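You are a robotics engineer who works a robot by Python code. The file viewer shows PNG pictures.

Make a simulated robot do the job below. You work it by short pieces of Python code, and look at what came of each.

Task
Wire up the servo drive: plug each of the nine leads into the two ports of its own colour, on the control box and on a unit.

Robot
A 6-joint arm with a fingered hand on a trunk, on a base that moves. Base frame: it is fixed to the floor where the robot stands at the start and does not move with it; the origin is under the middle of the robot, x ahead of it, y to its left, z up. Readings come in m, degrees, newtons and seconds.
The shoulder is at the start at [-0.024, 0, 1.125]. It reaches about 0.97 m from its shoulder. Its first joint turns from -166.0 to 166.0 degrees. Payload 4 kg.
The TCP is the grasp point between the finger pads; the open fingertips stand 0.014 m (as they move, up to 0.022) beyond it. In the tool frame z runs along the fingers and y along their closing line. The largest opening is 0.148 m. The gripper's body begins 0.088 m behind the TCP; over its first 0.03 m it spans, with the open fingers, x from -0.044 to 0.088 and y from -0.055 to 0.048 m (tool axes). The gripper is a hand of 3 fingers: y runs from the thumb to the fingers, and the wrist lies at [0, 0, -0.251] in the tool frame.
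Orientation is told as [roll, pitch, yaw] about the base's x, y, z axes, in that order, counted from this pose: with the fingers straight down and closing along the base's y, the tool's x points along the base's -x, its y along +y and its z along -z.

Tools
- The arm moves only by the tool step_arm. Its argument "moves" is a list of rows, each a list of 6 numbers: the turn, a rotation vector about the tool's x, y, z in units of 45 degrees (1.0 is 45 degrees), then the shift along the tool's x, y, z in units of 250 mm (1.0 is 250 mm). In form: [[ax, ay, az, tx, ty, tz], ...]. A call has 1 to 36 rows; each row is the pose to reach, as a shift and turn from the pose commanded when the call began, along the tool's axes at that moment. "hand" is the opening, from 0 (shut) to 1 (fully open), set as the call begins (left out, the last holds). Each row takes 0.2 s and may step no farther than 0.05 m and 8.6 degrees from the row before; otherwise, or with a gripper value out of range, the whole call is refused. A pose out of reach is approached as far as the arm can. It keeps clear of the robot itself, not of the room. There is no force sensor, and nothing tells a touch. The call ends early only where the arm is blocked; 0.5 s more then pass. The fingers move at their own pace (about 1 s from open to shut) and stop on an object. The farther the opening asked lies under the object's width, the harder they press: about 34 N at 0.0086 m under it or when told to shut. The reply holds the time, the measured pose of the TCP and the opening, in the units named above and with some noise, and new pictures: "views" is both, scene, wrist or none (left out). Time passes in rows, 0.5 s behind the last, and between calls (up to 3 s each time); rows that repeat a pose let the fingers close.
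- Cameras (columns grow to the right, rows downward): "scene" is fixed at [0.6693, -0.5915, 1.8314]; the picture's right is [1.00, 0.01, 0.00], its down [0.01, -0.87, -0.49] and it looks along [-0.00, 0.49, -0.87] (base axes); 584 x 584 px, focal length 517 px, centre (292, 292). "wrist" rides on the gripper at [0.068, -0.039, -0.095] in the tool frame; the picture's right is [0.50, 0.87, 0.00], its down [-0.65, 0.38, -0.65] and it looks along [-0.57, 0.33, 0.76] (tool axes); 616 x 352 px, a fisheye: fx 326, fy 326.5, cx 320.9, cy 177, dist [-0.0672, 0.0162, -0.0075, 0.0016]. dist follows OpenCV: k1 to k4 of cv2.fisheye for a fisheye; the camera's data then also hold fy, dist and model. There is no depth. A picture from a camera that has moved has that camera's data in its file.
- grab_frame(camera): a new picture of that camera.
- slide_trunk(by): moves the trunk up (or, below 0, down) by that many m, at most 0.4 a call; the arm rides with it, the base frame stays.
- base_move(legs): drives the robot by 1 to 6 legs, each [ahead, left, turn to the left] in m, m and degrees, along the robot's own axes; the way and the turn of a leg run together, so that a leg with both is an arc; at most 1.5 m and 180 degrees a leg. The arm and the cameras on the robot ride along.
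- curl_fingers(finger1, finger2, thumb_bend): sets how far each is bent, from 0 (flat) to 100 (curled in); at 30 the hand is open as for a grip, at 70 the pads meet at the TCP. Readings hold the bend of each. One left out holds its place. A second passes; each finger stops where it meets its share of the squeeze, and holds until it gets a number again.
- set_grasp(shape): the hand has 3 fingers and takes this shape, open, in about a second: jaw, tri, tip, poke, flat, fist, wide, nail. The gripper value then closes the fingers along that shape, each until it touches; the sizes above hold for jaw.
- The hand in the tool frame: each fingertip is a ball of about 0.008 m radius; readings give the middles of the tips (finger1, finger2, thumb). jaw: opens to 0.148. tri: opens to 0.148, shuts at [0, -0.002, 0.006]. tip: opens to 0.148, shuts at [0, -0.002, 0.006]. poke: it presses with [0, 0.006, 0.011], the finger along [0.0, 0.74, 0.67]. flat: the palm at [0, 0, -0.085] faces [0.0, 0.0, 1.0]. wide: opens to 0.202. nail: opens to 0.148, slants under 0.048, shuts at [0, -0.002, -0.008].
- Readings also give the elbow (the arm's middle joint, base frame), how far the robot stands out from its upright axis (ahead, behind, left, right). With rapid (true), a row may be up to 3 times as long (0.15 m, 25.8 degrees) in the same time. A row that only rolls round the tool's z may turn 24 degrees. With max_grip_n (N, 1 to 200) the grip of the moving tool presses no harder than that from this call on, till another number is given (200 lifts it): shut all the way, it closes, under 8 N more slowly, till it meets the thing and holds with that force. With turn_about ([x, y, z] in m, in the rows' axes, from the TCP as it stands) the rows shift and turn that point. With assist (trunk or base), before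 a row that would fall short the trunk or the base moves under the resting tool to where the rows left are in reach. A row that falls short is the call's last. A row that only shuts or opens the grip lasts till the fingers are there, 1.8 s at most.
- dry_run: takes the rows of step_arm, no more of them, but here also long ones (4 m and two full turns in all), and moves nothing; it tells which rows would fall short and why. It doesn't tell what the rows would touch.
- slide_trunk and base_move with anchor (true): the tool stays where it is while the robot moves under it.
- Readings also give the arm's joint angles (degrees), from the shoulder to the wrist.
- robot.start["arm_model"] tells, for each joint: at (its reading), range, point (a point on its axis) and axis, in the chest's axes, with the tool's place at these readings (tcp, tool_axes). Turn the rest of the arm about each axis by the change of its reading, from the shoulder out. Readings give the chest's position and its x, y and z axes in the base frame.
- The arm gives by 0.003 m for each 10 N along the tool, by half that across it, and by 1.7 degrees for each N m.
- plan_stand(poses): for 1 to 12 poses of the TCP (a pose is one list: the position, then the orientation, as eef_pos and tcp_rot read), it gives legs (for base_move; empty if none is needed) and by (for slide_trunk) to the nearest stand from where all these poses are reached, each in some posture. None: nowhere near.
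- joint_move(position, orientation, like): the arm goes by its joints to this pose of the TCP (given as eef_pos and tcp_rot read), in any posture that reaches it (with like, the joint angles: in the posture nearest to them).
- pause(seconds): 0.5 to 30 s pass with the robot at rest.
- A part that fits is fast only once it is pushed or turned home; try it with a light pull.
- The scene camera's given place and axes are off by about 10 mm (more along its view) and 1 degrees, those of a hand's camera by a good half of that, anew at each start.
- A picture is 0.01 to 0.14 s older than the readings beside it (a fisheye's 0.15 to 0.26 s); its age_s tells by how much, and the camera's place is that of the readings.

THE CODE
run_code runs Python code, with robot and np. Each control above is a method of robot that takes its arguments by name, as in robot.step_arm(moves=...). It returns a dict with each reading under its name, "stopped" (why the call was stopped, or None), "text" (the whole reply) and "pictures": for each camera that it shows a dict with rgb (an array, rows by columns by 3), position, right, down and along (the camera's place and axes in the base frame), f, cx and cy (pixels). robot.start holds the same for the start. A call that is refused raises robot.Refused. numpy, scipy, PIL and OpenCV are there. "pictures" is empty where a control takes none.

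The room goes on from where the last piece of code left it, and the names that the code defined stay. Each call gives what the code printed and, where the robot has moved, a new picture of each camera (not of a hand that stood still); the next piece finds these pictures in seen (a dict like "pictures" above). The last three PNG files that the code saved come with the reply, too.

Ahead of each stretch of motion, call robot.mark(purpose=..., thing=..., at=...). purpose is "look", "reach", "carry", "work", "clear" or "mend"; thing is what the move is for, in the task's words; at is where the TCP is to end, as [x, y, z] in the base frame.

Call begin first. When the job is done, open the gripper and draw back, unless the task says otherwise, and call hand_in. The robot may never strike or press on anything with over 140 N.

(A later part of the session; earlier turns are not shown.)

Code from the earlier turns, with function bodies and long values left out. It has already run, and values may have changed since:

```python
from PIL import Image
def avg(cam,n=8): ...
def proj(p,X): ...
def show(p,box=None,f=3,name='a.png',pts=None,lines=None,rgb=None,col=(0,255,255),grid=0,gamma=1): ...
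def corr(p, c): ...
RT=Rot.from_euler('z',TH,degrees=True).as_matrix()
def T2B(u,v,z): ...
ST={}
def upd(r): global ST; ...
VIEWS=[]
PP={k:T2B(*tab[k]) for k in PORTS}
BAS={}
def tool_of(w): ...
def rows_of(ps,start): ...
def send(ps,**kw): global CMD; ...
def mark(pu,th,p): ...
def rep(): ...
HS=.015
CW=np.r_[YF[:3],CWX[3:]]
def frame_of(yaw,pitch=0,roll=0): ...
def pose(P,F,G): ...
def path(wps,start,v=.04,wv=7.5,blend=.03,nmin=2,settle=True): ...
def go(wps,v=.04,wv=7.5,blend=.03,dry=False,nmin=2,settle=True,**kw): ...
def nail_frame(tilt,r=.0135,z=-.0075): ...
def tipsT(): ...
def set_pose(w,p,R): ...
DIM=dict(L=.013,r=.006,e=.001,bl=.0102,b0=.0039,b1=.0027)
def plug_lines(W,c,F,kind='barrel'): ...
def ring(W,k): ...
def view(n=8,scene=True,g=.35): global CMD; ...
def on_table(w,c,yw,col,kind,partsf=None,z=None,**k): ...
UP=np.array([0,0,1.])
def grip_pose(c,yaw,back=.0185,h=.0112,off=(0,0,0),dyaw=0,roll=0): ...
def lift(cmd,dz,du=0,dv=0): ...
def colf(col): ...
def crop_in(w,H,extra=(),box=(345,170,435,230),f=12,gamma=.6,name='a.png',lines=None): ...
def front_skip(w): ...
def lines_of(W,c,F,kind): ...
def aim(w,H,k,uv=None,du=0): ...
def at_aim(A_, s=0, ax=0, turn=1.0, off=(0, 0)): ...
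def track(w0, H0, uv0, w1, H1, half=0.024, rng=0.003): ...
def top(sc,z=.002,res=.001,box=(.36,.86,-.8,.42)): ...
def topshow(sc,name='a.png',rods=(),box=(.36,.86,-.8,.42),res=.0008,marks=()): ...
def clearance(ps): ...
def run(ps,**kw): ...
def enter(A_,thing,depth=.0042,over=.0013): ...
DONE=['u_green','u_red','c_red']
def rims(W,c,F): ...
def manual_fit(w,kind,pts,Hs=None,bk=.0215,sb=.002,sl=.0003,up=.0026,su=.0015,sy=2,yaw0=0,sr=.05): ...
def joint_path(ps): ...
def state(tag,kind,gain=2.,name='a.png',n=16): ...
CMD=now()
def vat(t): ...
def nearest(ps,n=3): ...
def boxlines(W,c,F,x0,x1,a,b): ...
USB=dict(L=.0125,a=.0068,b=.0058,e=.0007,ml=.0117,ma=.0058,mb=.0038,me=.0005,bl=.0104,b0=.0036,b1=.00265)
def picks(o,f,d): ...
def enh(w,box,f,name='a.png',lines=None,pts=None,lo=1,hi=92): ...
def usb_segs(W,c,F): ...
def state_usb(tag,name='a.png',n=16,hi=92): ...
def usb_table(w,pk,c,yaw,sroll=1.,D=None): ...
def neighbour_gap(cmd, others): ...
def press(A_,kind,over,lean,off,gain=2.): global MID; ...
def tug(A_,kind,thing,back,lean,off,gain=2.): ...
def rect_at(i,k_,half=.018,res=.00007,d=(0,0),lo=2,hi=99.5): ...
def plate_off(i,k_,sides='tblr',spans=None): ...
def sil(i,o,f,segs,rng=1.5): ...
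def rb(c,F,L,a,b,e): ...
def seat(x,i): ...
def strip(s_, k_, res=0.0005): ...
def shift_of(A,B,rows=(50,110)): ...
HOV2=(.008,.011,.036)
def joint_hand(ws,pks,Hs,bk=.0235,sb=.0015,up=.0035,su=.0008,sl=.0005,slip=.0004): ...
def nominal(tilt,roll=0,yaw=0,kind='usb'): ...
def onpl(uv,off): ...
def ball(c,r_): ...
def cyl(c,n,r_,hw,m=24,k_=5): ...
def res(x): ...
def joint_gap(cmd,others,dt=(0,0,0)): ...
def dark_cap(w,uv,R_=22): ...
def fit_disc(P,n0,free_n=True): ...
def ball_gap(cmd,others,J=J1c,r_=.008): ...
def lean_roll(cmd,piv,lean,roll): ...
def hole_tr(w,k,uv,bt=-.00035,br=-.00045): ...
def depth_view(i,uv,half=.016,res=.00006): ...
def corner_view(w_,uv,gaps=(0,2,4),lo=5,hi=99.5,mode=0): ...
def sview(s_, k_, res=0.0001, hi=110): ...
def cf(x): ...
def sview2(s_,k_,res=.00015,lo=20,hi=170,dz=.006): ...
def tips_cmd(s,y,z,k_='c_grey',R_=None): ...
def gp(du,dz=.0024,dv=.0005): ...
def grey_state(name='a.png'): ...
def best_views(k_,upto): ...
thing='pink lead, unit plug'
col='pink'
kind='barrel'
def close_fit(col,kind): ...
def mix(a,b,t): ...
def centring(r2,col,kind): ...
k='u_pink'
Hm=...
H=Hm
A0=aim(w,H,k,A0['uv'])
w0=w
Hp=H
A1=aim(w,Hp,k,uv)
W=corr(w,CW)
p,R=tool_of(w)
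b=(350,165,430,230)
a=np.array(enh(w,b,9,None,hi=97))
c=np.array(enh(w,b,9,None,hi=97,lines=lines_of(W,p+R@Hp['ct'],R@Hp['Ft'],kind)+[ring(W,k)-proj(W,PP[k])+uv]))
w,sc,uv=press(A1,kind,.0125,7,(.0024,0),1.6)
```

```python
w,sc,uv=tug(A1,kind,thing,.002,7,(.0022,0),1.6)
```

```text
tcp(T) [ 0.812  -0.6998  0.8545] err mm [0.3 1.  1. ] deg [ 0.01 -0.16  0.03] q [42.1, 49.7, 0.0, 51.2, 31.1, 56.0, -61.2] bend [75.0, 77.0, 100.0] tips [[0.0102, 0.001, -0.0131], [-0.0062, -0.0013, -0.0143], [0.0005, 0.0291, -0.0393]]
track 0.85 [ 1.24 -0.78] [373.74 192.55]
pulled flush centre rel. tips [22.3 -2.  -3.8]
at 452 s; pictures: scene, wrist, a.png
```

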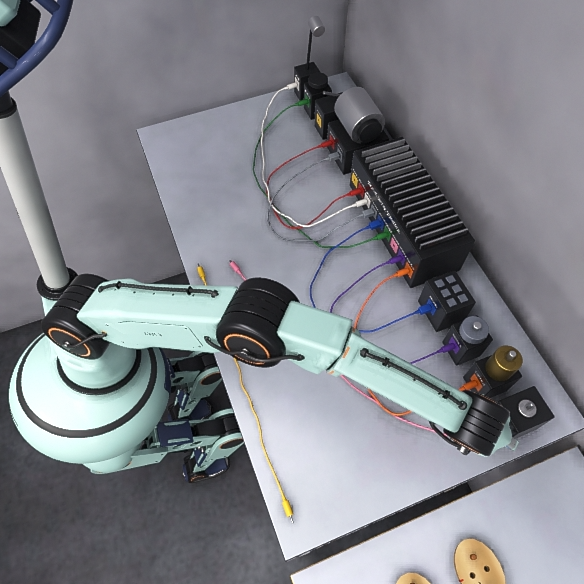

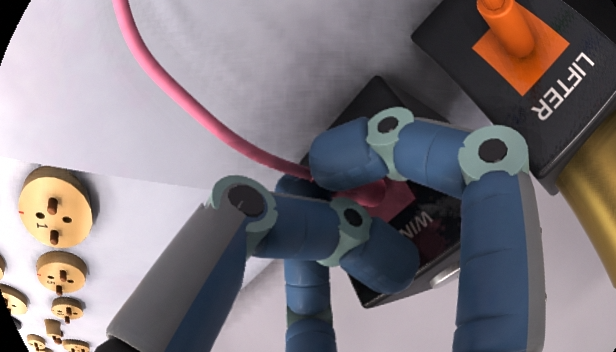

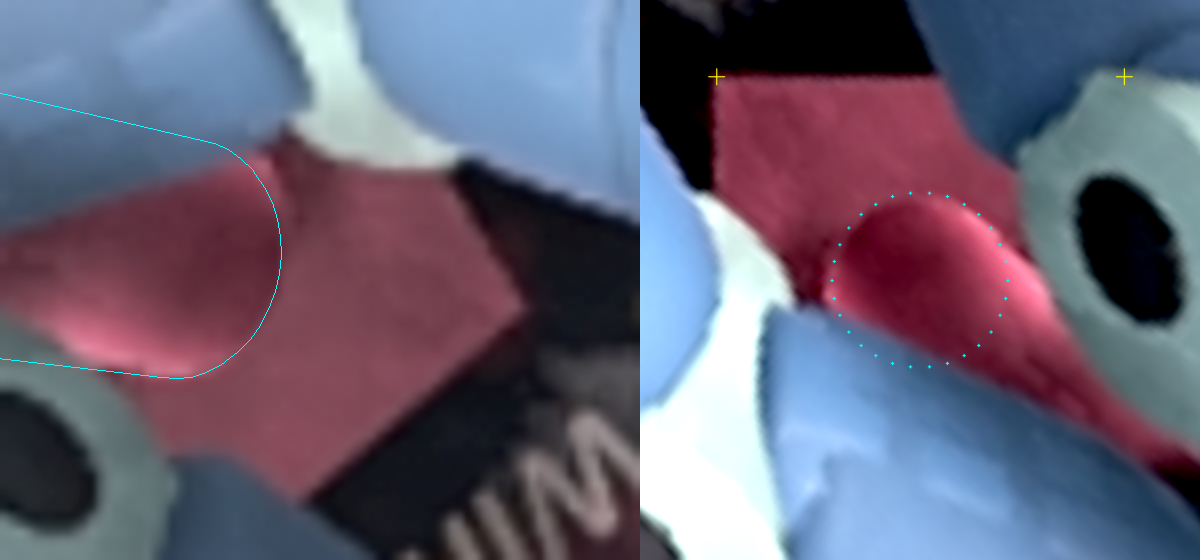

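```python
w,sc,uv=tug(A1,kind,thing,.0036,7,(.0011,-.0003),1.6)
```

```text
tcp(T) [ 0.8109 -0.7019  0.8533] err mm [0.7 0.1 0.1] deg [ 0.01 -0.16 -0.07] q [42.2, 49.7, 0.0, 51.3, 31.1, 55.9, -61.4] bend [75.0, 77.0, 100.0] tips [[0.0091, 0.0017, -0.0125], [-0.0063, -0.0001, -0.0128], [0.0005, 0.0291, -0.0393]]
track 0.85 [ 0.51 -0.86] [378.78 193.06]
pulled flush centre rel. tips [22.1 -0.2 -2.1]
at 453 s; pictures: scene, wrist, a.png
```

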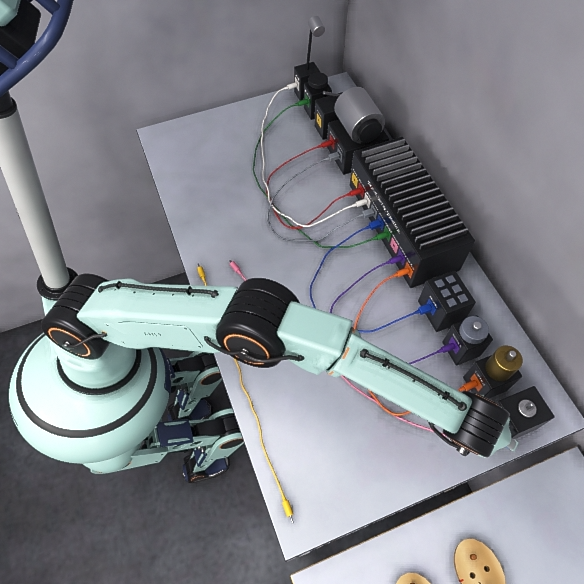

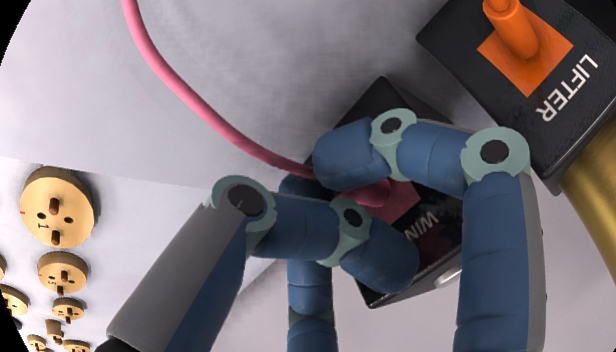

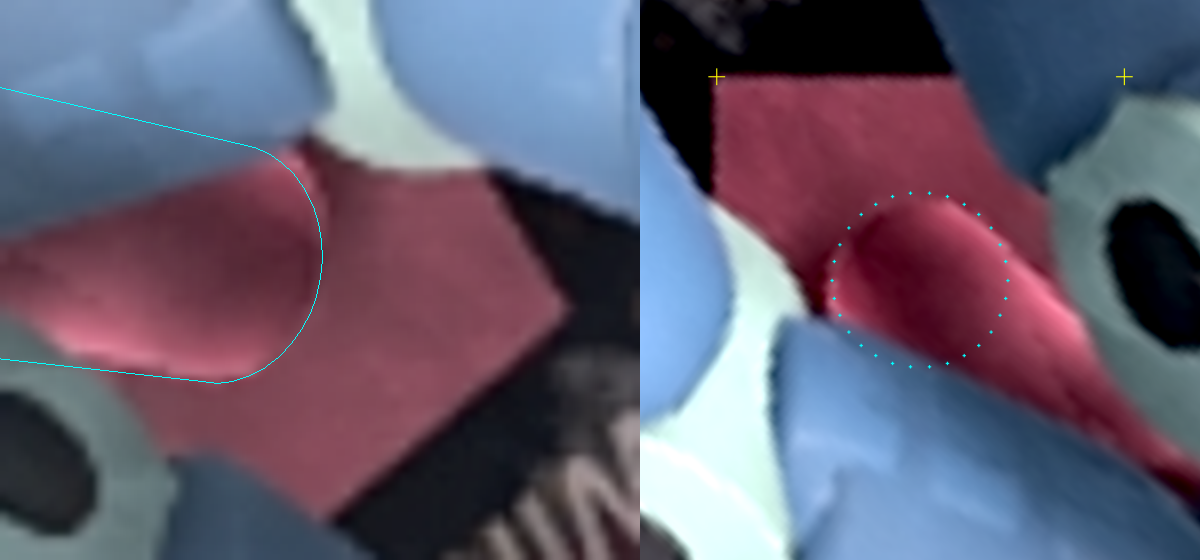

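```python
def let_go(thing,up=.042,back=.016,neutral=.002,side=0):
    n0=lift(CMD,0,neutral); w1=lift(n0,up,-back,side); mark('clear',thing,w1[0])
    ps=[lift(n0,up*a,-back*b,side*b) for a,b in((.03,0),(.21,.05),(.55,.35),(.85,.75),(.98,.97),(1,1))]; send(ps,hand=.15,max_grip_n=28); rep()
def seat_view(ks,n=24,name='a.png',f=7,hi=97):
    vi,w,sc=view(n,True); W=corr(w,CW); ims=[]
    for q in ks:
        c_=proj(W,PP[q]-RT[:,0]*.01)[0]; x0=int(np.clip(c_[0]-50,0,516)); y0=int(np.clip(c_[1]-42,0,268)); b=(x0,y0,x0+100,y0+84)
        L_=boxlines(W,PP[q]-RT[:,0]*USB['L'],frame_of(0),-USB['L'],USB['L'],USB['a'],USB['b']) if q[2:] in('bl','grey') else lines_of(W,PP[q]-RT[:,0]*DIM['L'],frame_of(0),'barrel')[:2]
        L_=L_+[proj(W,np.array([PP[q]+HS*(a*RT[:,1]+b_*UP) for a,b_ in((1,1),(1,-1),(-1,-1),(-1,1),(1,1))]))]
        ims.append(np.vstack([np.array(enh(w,b,f,None,hi=hi)),np.array(enh(w,b,f,None,hi=hi,lines=L_))]))
    Image.fromarray(np.hstack(ims)).save(name); return w,sc
let_go(thing); DONE.append(k); w,sc=seat_view(['u_pink'])
topshow(avg('scene',6),'b.png')
```

```text
tcp(T) [ 0.7954 -0.7024  0.8951] err mm [-0.7 -0.4 -0.1] deg [ 0.01 -0.2  -0.06] q [43.7, 45.2, 0.0, 53.6, 31.0, 58.5, -61.5] bend [69.0, 69.0, 58.0] tips [[0.0165, 0.0105, -0.0083], [-0.0169, 0.01, -0.0084], [0.0004, -0.0194, -0.0079]]
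at 454 s; pictures: scene, wrist, a.png, b.png
```

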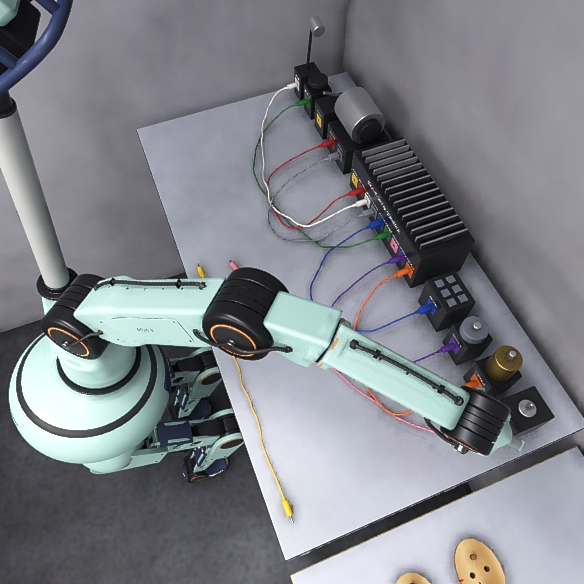

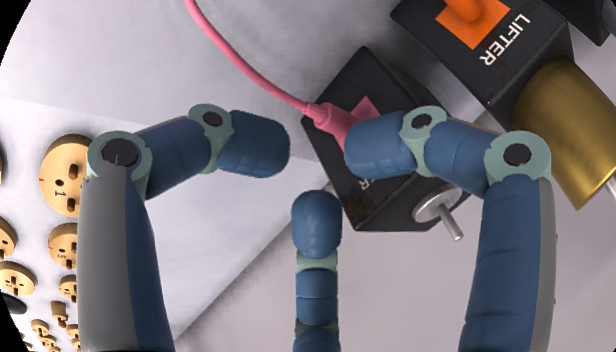

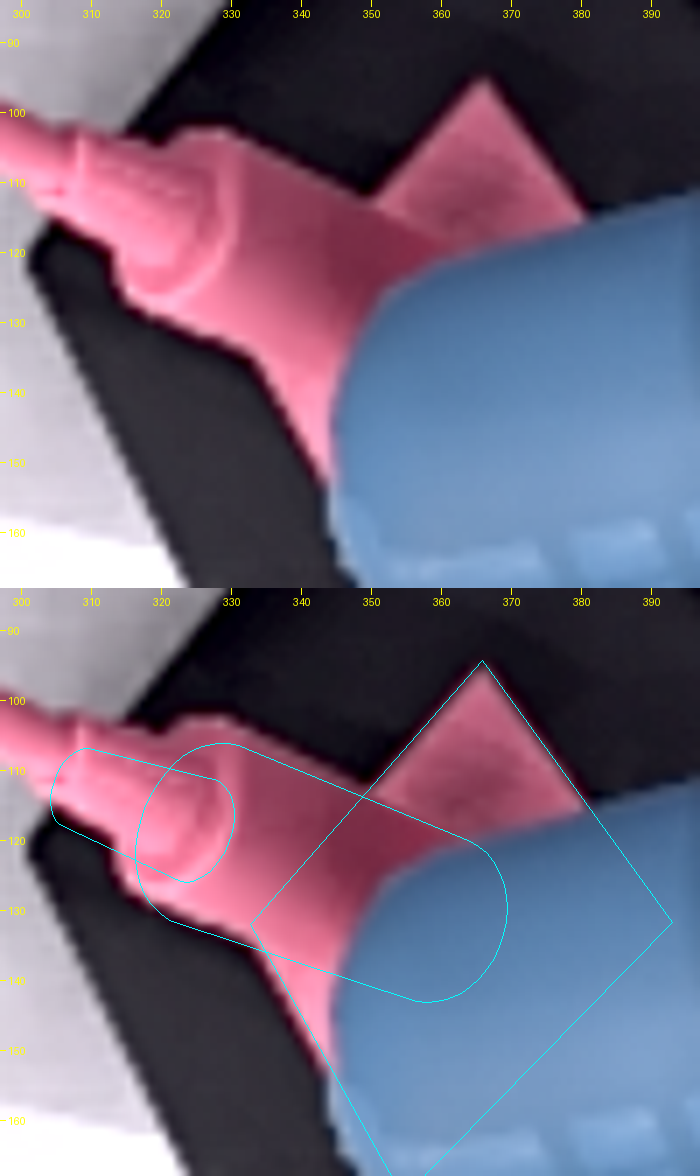

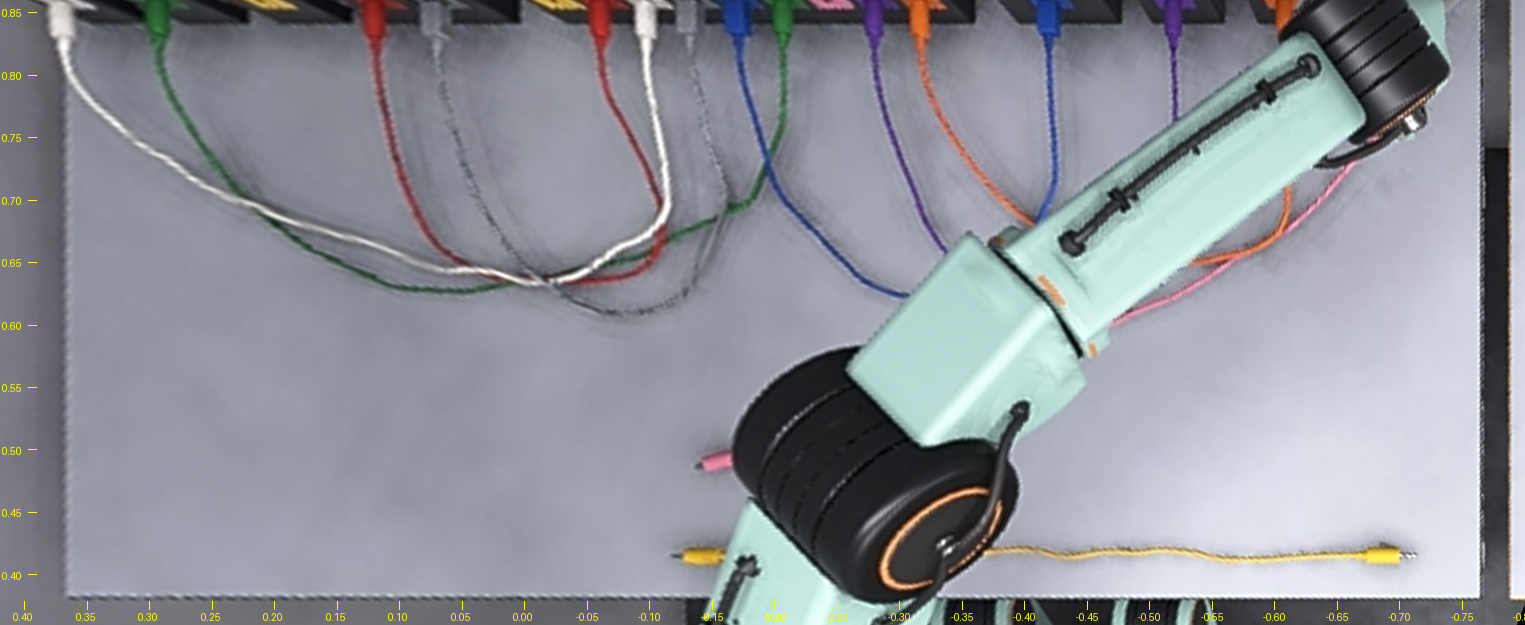

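```python
TILT=31; GB=nail_frame(TILT,r=.0115); thing='pink lead, control box plug'
pr=dict(c=T2B(.4925,-.160,BAS['ZA']),yaw=104.)
via=[pose(T2B(.745,-.66,.935),frame_of(6),nail_frame(25,r=.0115)),pose(T2B(.62,-.42,.95),frame_of(50),nail_frame(25,r=.0115)),pose(T2B(.52,-.24,.93),frame_of(92),nail_frame(29,r=.0115))]
hv=grip_pose(pr['c'],pr['yaw'],off=HOV2,back=.0195,h=.0089); g=grip_pose(pr['c'],pr['yaw'],back=.0205,h=.0085)
ps=path(via+[lift(hv,.028),hv],CMD,.045,7.5,.03); clearance(ps); q=joint_path(ps+[lift(g,.009),g]); print(q[::2].round(0),q[-1].round(0)); clearance([g]); print(robot.dry_run(moves=rows_of(ps+[lift(g,.009),g],CMD))['text'][:300])
```

```text
clear: box 0.032 table 0.039 wall 0.561 rows 20
min |j5| 45 max step [ 6.  7. 10.  2.  3.  9.] range [   6.   -4.   58.   31.   45. -148.] [ 44.  43. 137.  45.  60. -62.] err 0.0
[[  44.   43.   58.   31.   58.  -62.    0.]
 [  44.   30.   77.   35.   53.  -69.    0.]
 [  43.   21.   92.   38.   54.  -85.    0.]
 [  40.   13.  104.   39.   55.  -99.    0.]
 [  36.    5.  113.   39.   57. -109.    0.]
 [  32.    1.  120.   38.   59. -119.    0.]
 [  25.   -2.  126.   37.   60. -127.    0.]
 [  16.   -4.  131.   36.   59. -133.    0.]
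 [   6.   -2.  136.   39.   53. -139.    0.]
 [   6.    2.  137.   41.   49. -142.    0.]
 [   6.    7.  136.   44.   47. -147.    0.]] [   6.    9.  136.   45.   45. -148.    0.]
clear: box 0.275 table 0.002 wall 0.567 rows 1
every row is in reach
fingertips at the last pose, as now bent (base frame): [[0.513, 0.014, 0.83], [0.54, 0.034, 0.83], [0.541, 0.004, 0.816]]
at 454 s; pictures: scene, wrist
```

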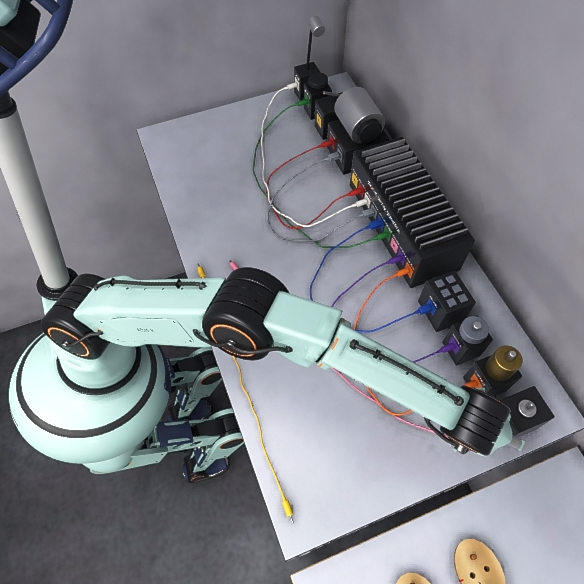

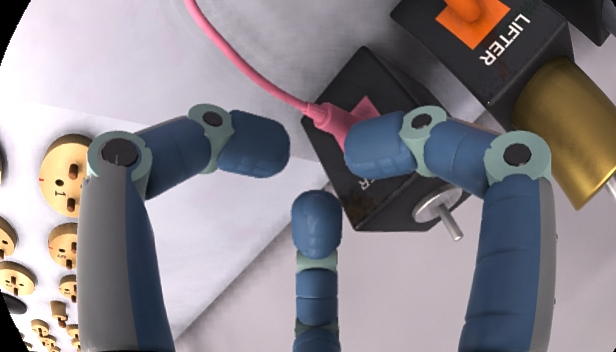

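```python
mark('reach',thing,g[0]); run(ps); upd(robot.curl_fingers(thumb_bend=100)); rep()
vi,w,sc=view(16); r2=on_table(w,pr['c'],pr['yaw'],colf(col),kind,skip=front_skip(w)); r2=on_table(w,r2['c'],r2['yaw'],colf(col),kind,skip=front_skip(w))
crop_in(w,r2,box=(230,70,370,170),f=8,lines=plug_lines(r2['W'],r2['c'],r2['F'],kind)+rims(r2['W'],r2['c'],r2['F']))
scB=avg('scene',20); Image.fromarray(np.hstack([sview2(scB,q,hi=220) for q in ['u_pink','u_or','u_pur','c_or','c_pur','c_green']])).save('b.png')
```

```text
tcp(T) [ 0.4843 -0.1747  0.8546] err mm [-0.6  0.1 -0.9] deg [-0.05  0.13 -0.03] q [5.5, 2.0, 0.0, 137.2, 41.4, 49.2, -142.4] bend [69.0, 69.0, 100.0] tips [[0.0165, 0.0105, -0.0083], [-0.0169, 0.01, -0.0084], [0.0001, 0.0284, -0.0389]]
pink on table [ 0.4909 -0.1599  0.8262] 104.7 rms 0.37 n 128
pink on table [ 0.4909 -0.1599  0.8262] 104.7 rms 0.37 n 128
at 460 s; pictures: scene, wrist, a.png, b.png
```

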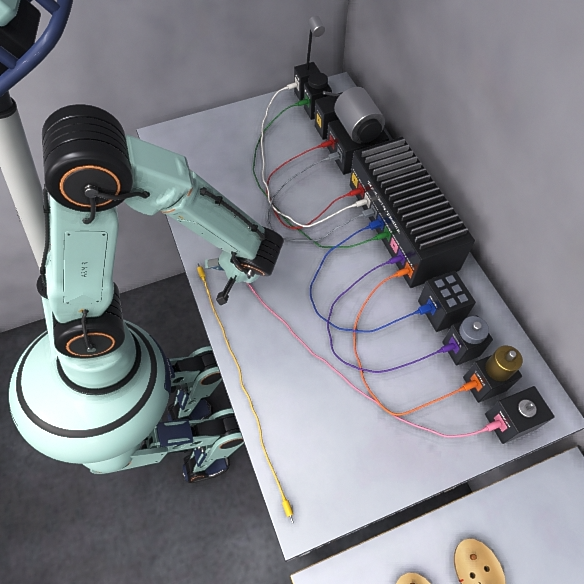

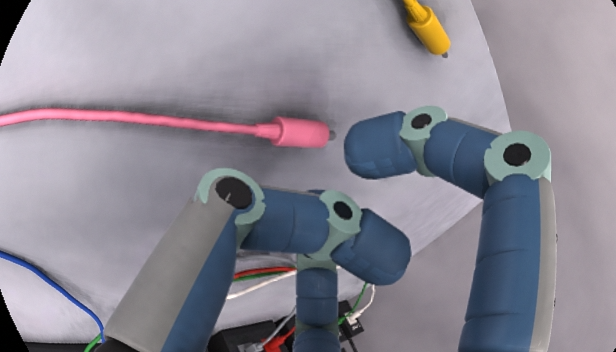

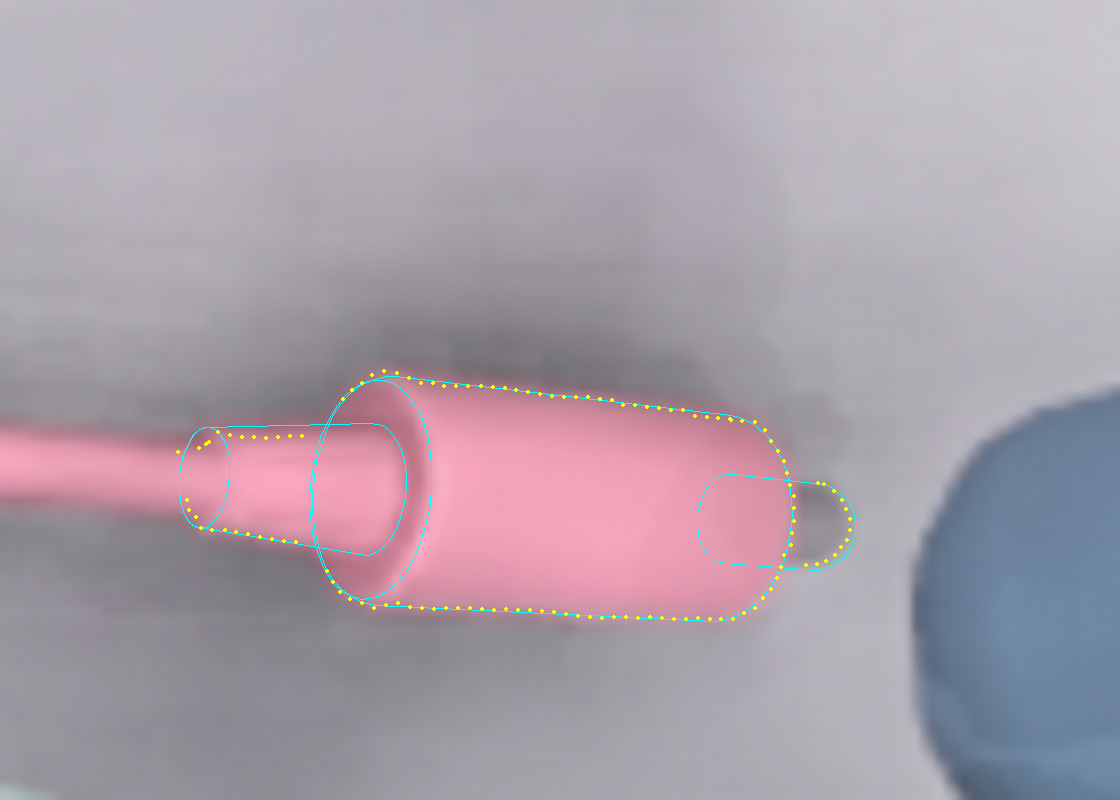

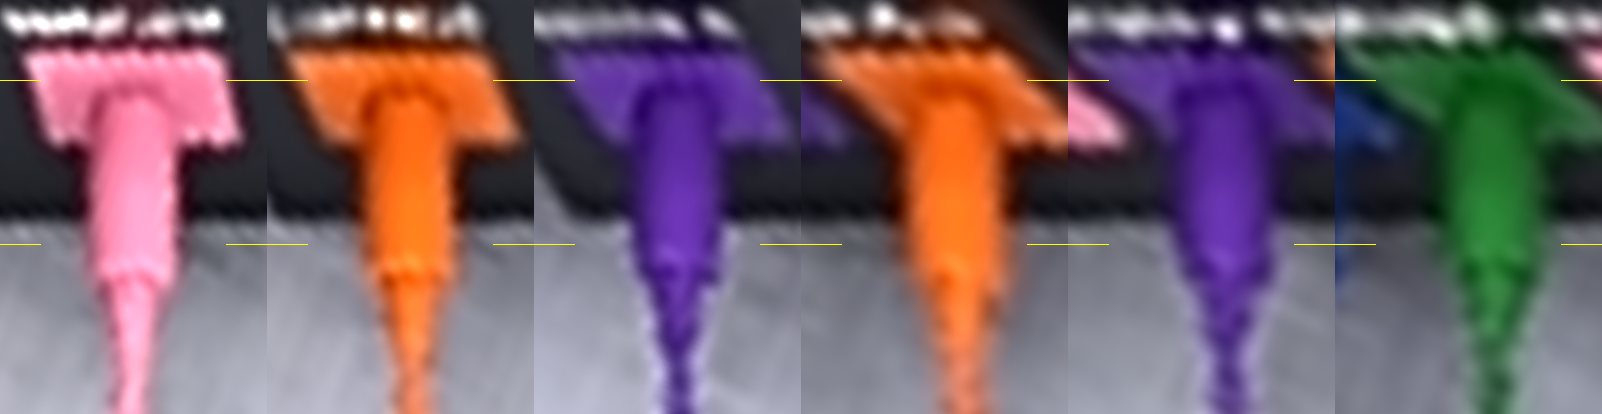

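```python
def go_down(r2,col,kind,back=.020,h=.0085,off=(0,0,0)):
    g=grip_pose(r2['c'],r2['yaw'],back=back,h=h,off=off); go([lift(g,.009),g],v=.012,blend=.008,nmin=4); vi,w,sc=view(24,False); rep(); p,R=tool_of(w); W=corr(w,CW)
    print('boot rel. contact point',((((r2['c']-r2['F'][:,0]*.019)-(p+R@np.array([0,.006,-.008])))@frame_of(r2['yaw']))*1000).round(1))
    b=(305,150,415,210); rgb=np.clip(w['f32'],0,255).astype(np.uint8)
    Image.fromarray(np.vstack([np.array(show(w,b,10,None,rgb=rgb,grid=10)),np.array(show(w,b,10,None,rgb=rgb,lines=lines_of(W,r2['c'],r2['F'],kind)+rims(W,r2['c'],r2['F']),grid=10))])).save('a.png'); return w
w=go_down(r2,col,kind)
```

```text
tcp(T) [ 0.4972 -0.1802  0.8186] err mm [ 0.6  0.  -0.3] deg [-0.14 -0.07 -0.1 ] q [6.1, 8.9, 0.0, 135.8, 44.5, 45.3, -148.4] bend [69.0, 69.0, 100.0] tips [[0.0165, 0.0105, -0.0083], [-0.0169, 0.01, -0.0084], [0.0001, 0.0284, -0.0389]]
boot rel. contact point [ 1.1  0.3 -2.7]
at 462 s; pictures: scene, wrist, a.png
```

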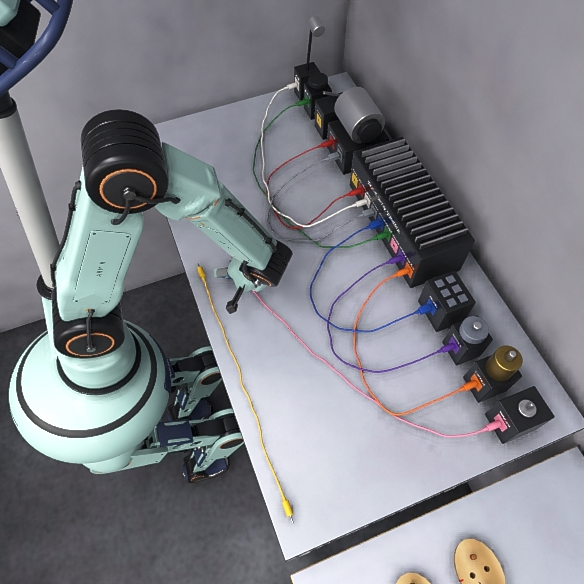

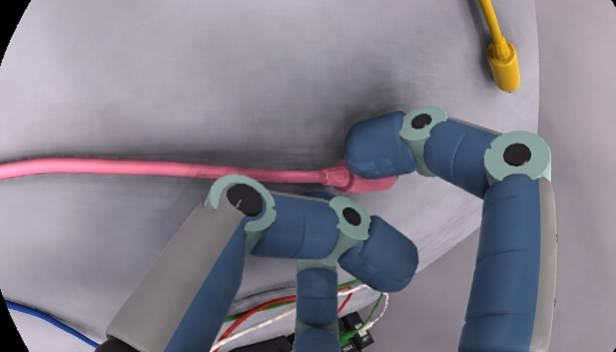

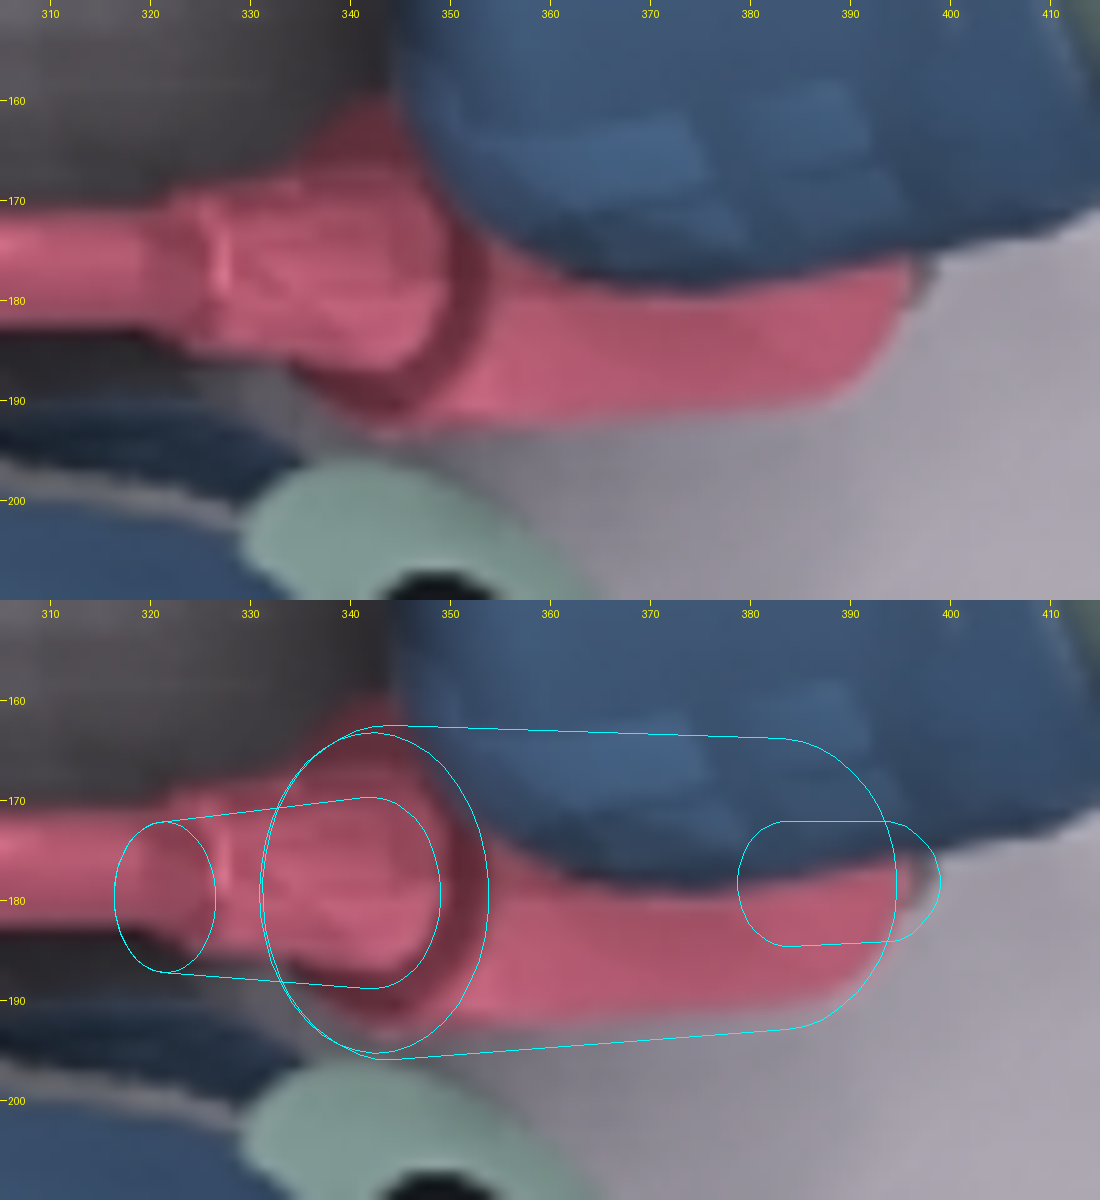

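```python
wh=VIEWS[-2][0]
ry=on_table(wh,T2B(.416,-.143,.8262),90,colf('yel'),'jack'); ry=on_table(wh,ry['c'],ry['yaw'],colf('yel'),'jack')
ry2=on_table(w,ry['c'],ry['yaw'],colf('yel'),'jack'); ry2=on_table(w,ry2['c'],ry2['yaw'],colf('yel'),'jack')
W=corr(w,CW); print('yel px shift',(proj(W,ry2['c'])-proj(W,ry['c'])).round(2))
a=np.array(show(wh,(380,0,480,80),7,None,lines=lines_of(corr(wh,CW),ry['c'],ry['F'],'jack'))); c=np.array(show(w,(455,20,555,100),7,None,lines=lines_of(W,ry['c'],ry['F'],'jack'))); Image.fromarray(np.hstack([a,c])).save('a.png')
obs=np.r_[1.3,-2.6,(proj(W,ry2['c'])-proj(W,ry['c']))[0]]; F=frame_of(r2['yaw'])
Jm=np.array([np.r_[(proj(W,r2['c']+F[:,i]*.001)-proj(W,r2['c']))[0],(proj(W,ry['c']+F[:,i]*.001)-proj(W,ry['c']))[0]] for i in range(3)]).T; print(Jm.round(2)); print('scene shift fwd,left,up',np.linalg.lstsq(np.vstack([Jm/.5,np.eye(3)/1.5]),np.r_[obs/.5,0,0,0],rcond=None)[0].round(2))
```

```text
yel on table [ 0.4147 -0.1453  0.8262] 90.1 rms 0.20 n 88
yel on table [ 0.4147 -0.1453  0.8262] 90.1 rms 0.20 n 88
yel on table [ 0.4144 -0.1465  0.8262] 90.6 rms 0.35 n 90
yel on table [ 0.4144 -0.1465  0.8262] 90.6 rms 0.36 n 90
yel px shift [[ 0.16 -1.73]]
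[[ 1.59  1.43  1.25]
 [-0.03 -1.63  1.9 ]
 [ 0.59  1.33  1.59]
 [ 0.65 -1.64  1.49]]
scene shift fwd,left,up [ 0.72  0.7  -0.73]
at 462 s; pictures: a.png
```

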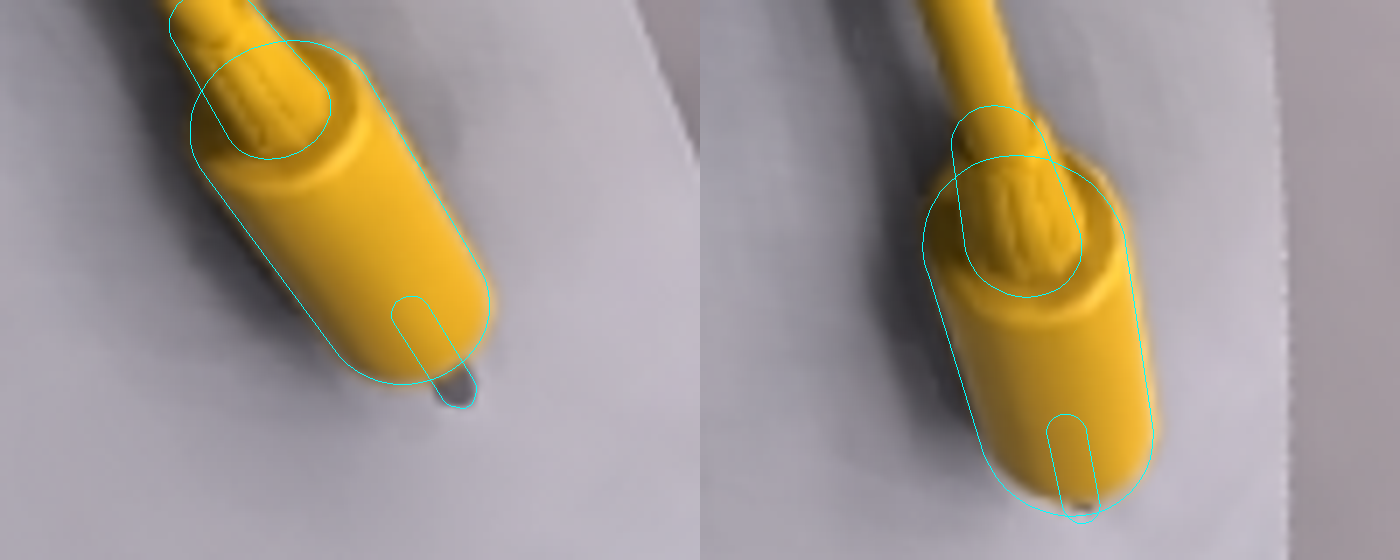

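```python
g=(CMD[0]+F@np.array([.0003,.001,-.0005]),CMD[1]); send([g]); rep()
Hg,wg=close_fit(col,kind)
```

```text
tcp(T) [ 0.4959 -0.1806  0.8183] err mm [ 0.4 -0.4 -0.2] deg [-0.09 -0.1  -0.13] q [6.1, 8.9, 0.0, 136.0, 44.7, 45.2, -148.6] bend [69.0, 70.0, 100.0] tips [[0.0165, 0.0105, -0.0083], [-0.0169, 0.01, -0.0084], [0.0001, 0.0284, -0.0389]]
tcp(T) [ 0.4965 -0.1806  0.8199] err mm [ 1.  -0.5  1.4] deg [-0.04 -0.07 -0.14] q [6.1, 8.7, 0.0, 136.0, 44.6, 45.3, -148.5] bend [77.0, 74.0, 100.0] tips [[0.0082, 0.0001, -0.0148], [-0.0085, 0.0062, -0.0088], [-0.0002, 0.0281, -0.0382]]
fit failed too many indices for array: array is 1-dimensional, but 2 were indexed
at 464 s; pictures: scene, wrist, a.png
```

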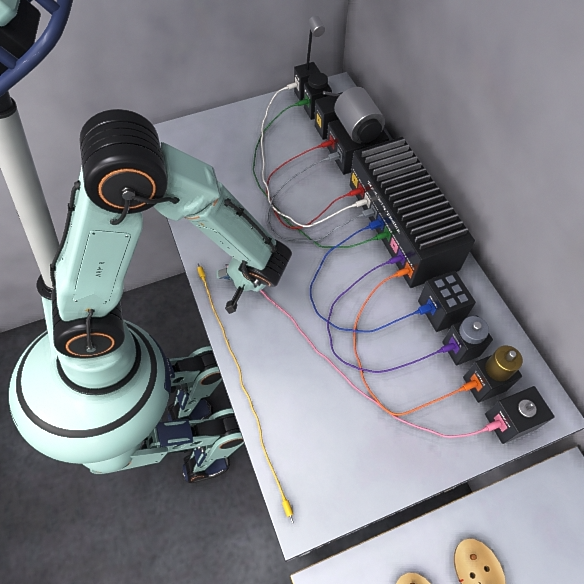

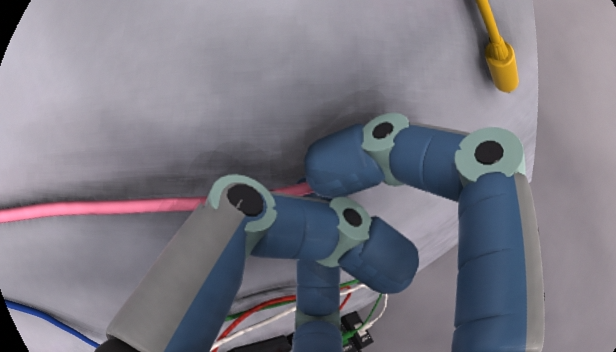

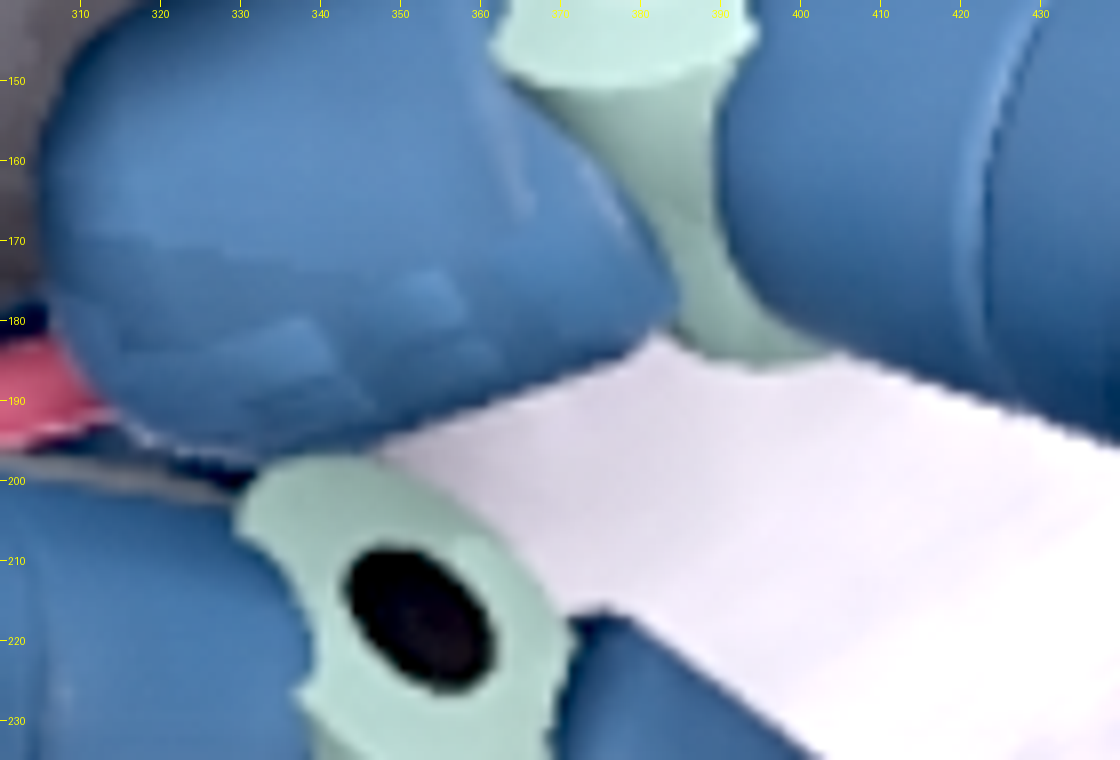

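```python
mark('mend',thing,lift(CMD,.005)[0]); send([lift(CMD,.003),lift(CMD,.005)]); rep(); upd(robot.curl_fingers(finger2=100)); rep()
vi,w,sc=view(14,False,None); enh(w,(270,130,440,235),7,'a.png')
```

```text
tcp(T) [ 0.4959 -0.1796  0.8228] err mm [ 0.3  0.6 -0.6] deg [-0.12 -0.02 -0.15] q [6.1, 8.1, 0.0, 136.0, 44.1, 45.8, -147.7] bend [76.0, 76.0, 100.0] tips [[0.0097, 0.0011, -0.013], [-0.0071, -0.0015, -0.0116], [-0.0002, 0.0281, -0.0382]]
tcp(T) [ 0.496  -0.1796  0.8229] err mm [ 0.5  0.6 -0.6] deg [-0.11 -0.02 -0.15] q [6.1, 8.1, 0.0, 135.9, 44.1, 45.8, -147.8] bend [76.0, 78.0, 100.0] tips [[0.0094, -0.0031, -0.0142], [-0.0042, -0.0037, -0.0118], [0.0006, 0.0285, -0.0391]]
at 466 s; pictures: scene, wrist, a.png
```

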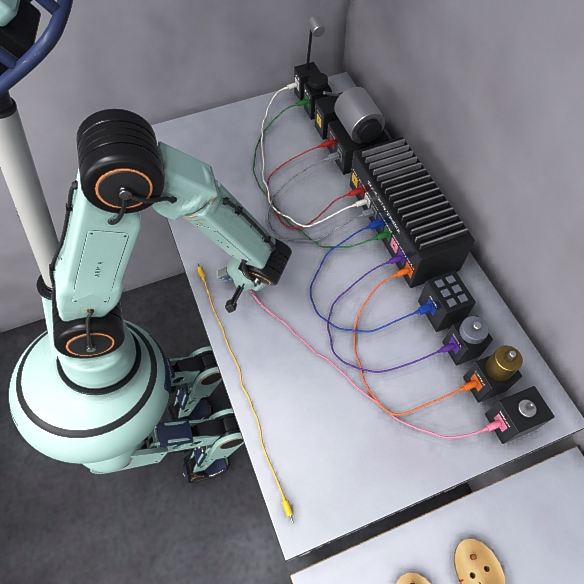

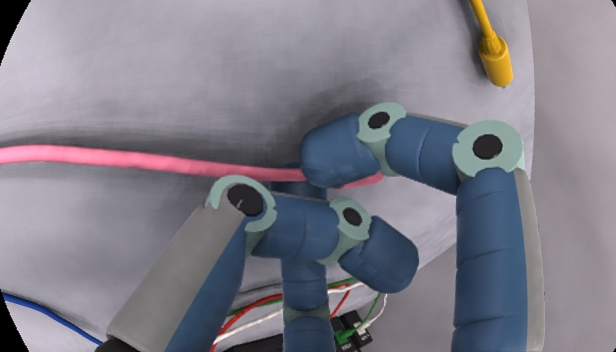

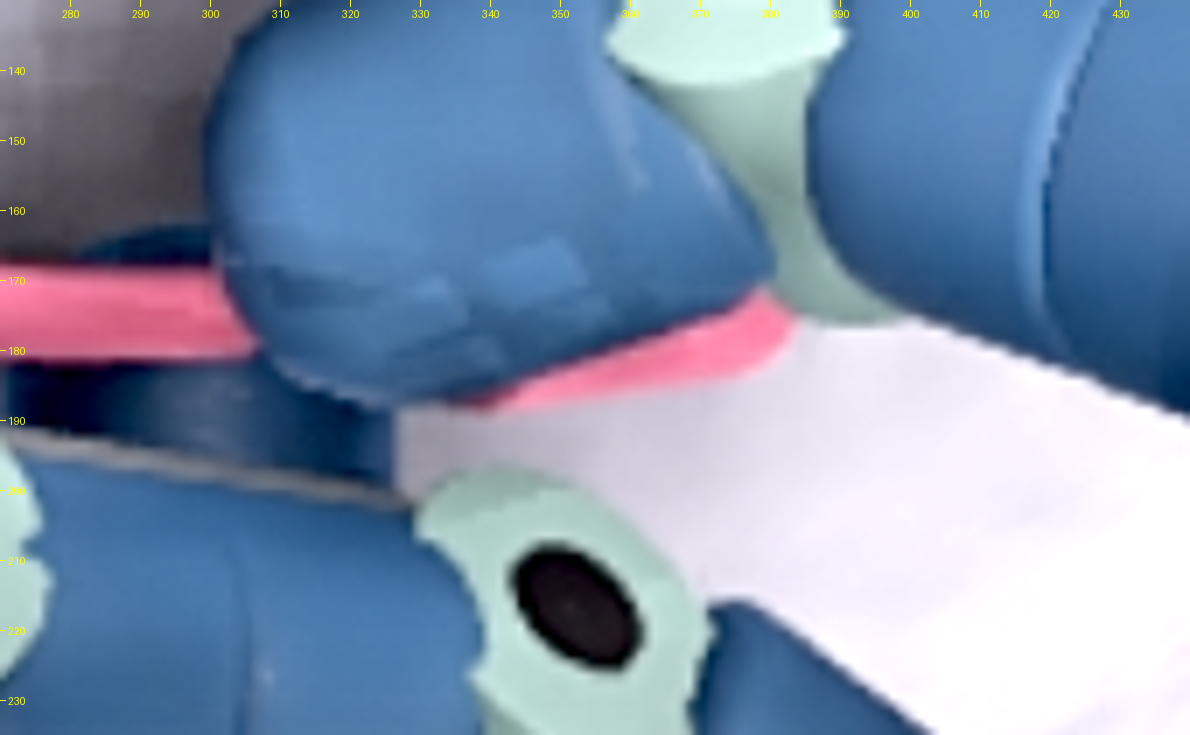

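```python
w=avg('wrist',40); w['st']=dict(ST); set_pose(w,*CMD)
pts=picks((270,130),7,{0:[(500,409),(560,402),(620,394),(690,385),(745,376),(775,360),(793,330)]})
for bk,sb in((.0225,.004),):
    Hm=manual_fit(w,kind,pts,bk=bk,sb=sb,sl=.0006,up=.003,su=.002,sy=5)
Image.fromarray(np.vstack([np.array(enh(w,(260,140,410,210),9,None)),np.array(enh(w,(260,140,410,210),9,None,lines=lines_of(Hm['W'],Hm['c'],Hm['F'],kind)))])).save('a.png'); print(tipsT())
sc=avg('scene',16); Image.fromarray(top(sc,res=.0002,box=(.42,.58,-.27,-.09))).save('b.png')
```

```text
manual tip [ 3.4 32.8 14.9] px [386.4 168.2] c rel. tips [23.4  0.  -3. ] yaw 1.0 tilt 33.8 roll 0.0 rms 0.14 n 7 world [ 0.4891 -0.1678  0.8287] [105.7  -2.9   0. ]
[[0.4894, -0.1916, 0.0135], [0.5024, -0.1875, 0.0111]]
at 466 s; pictures: a.png, b.png
```

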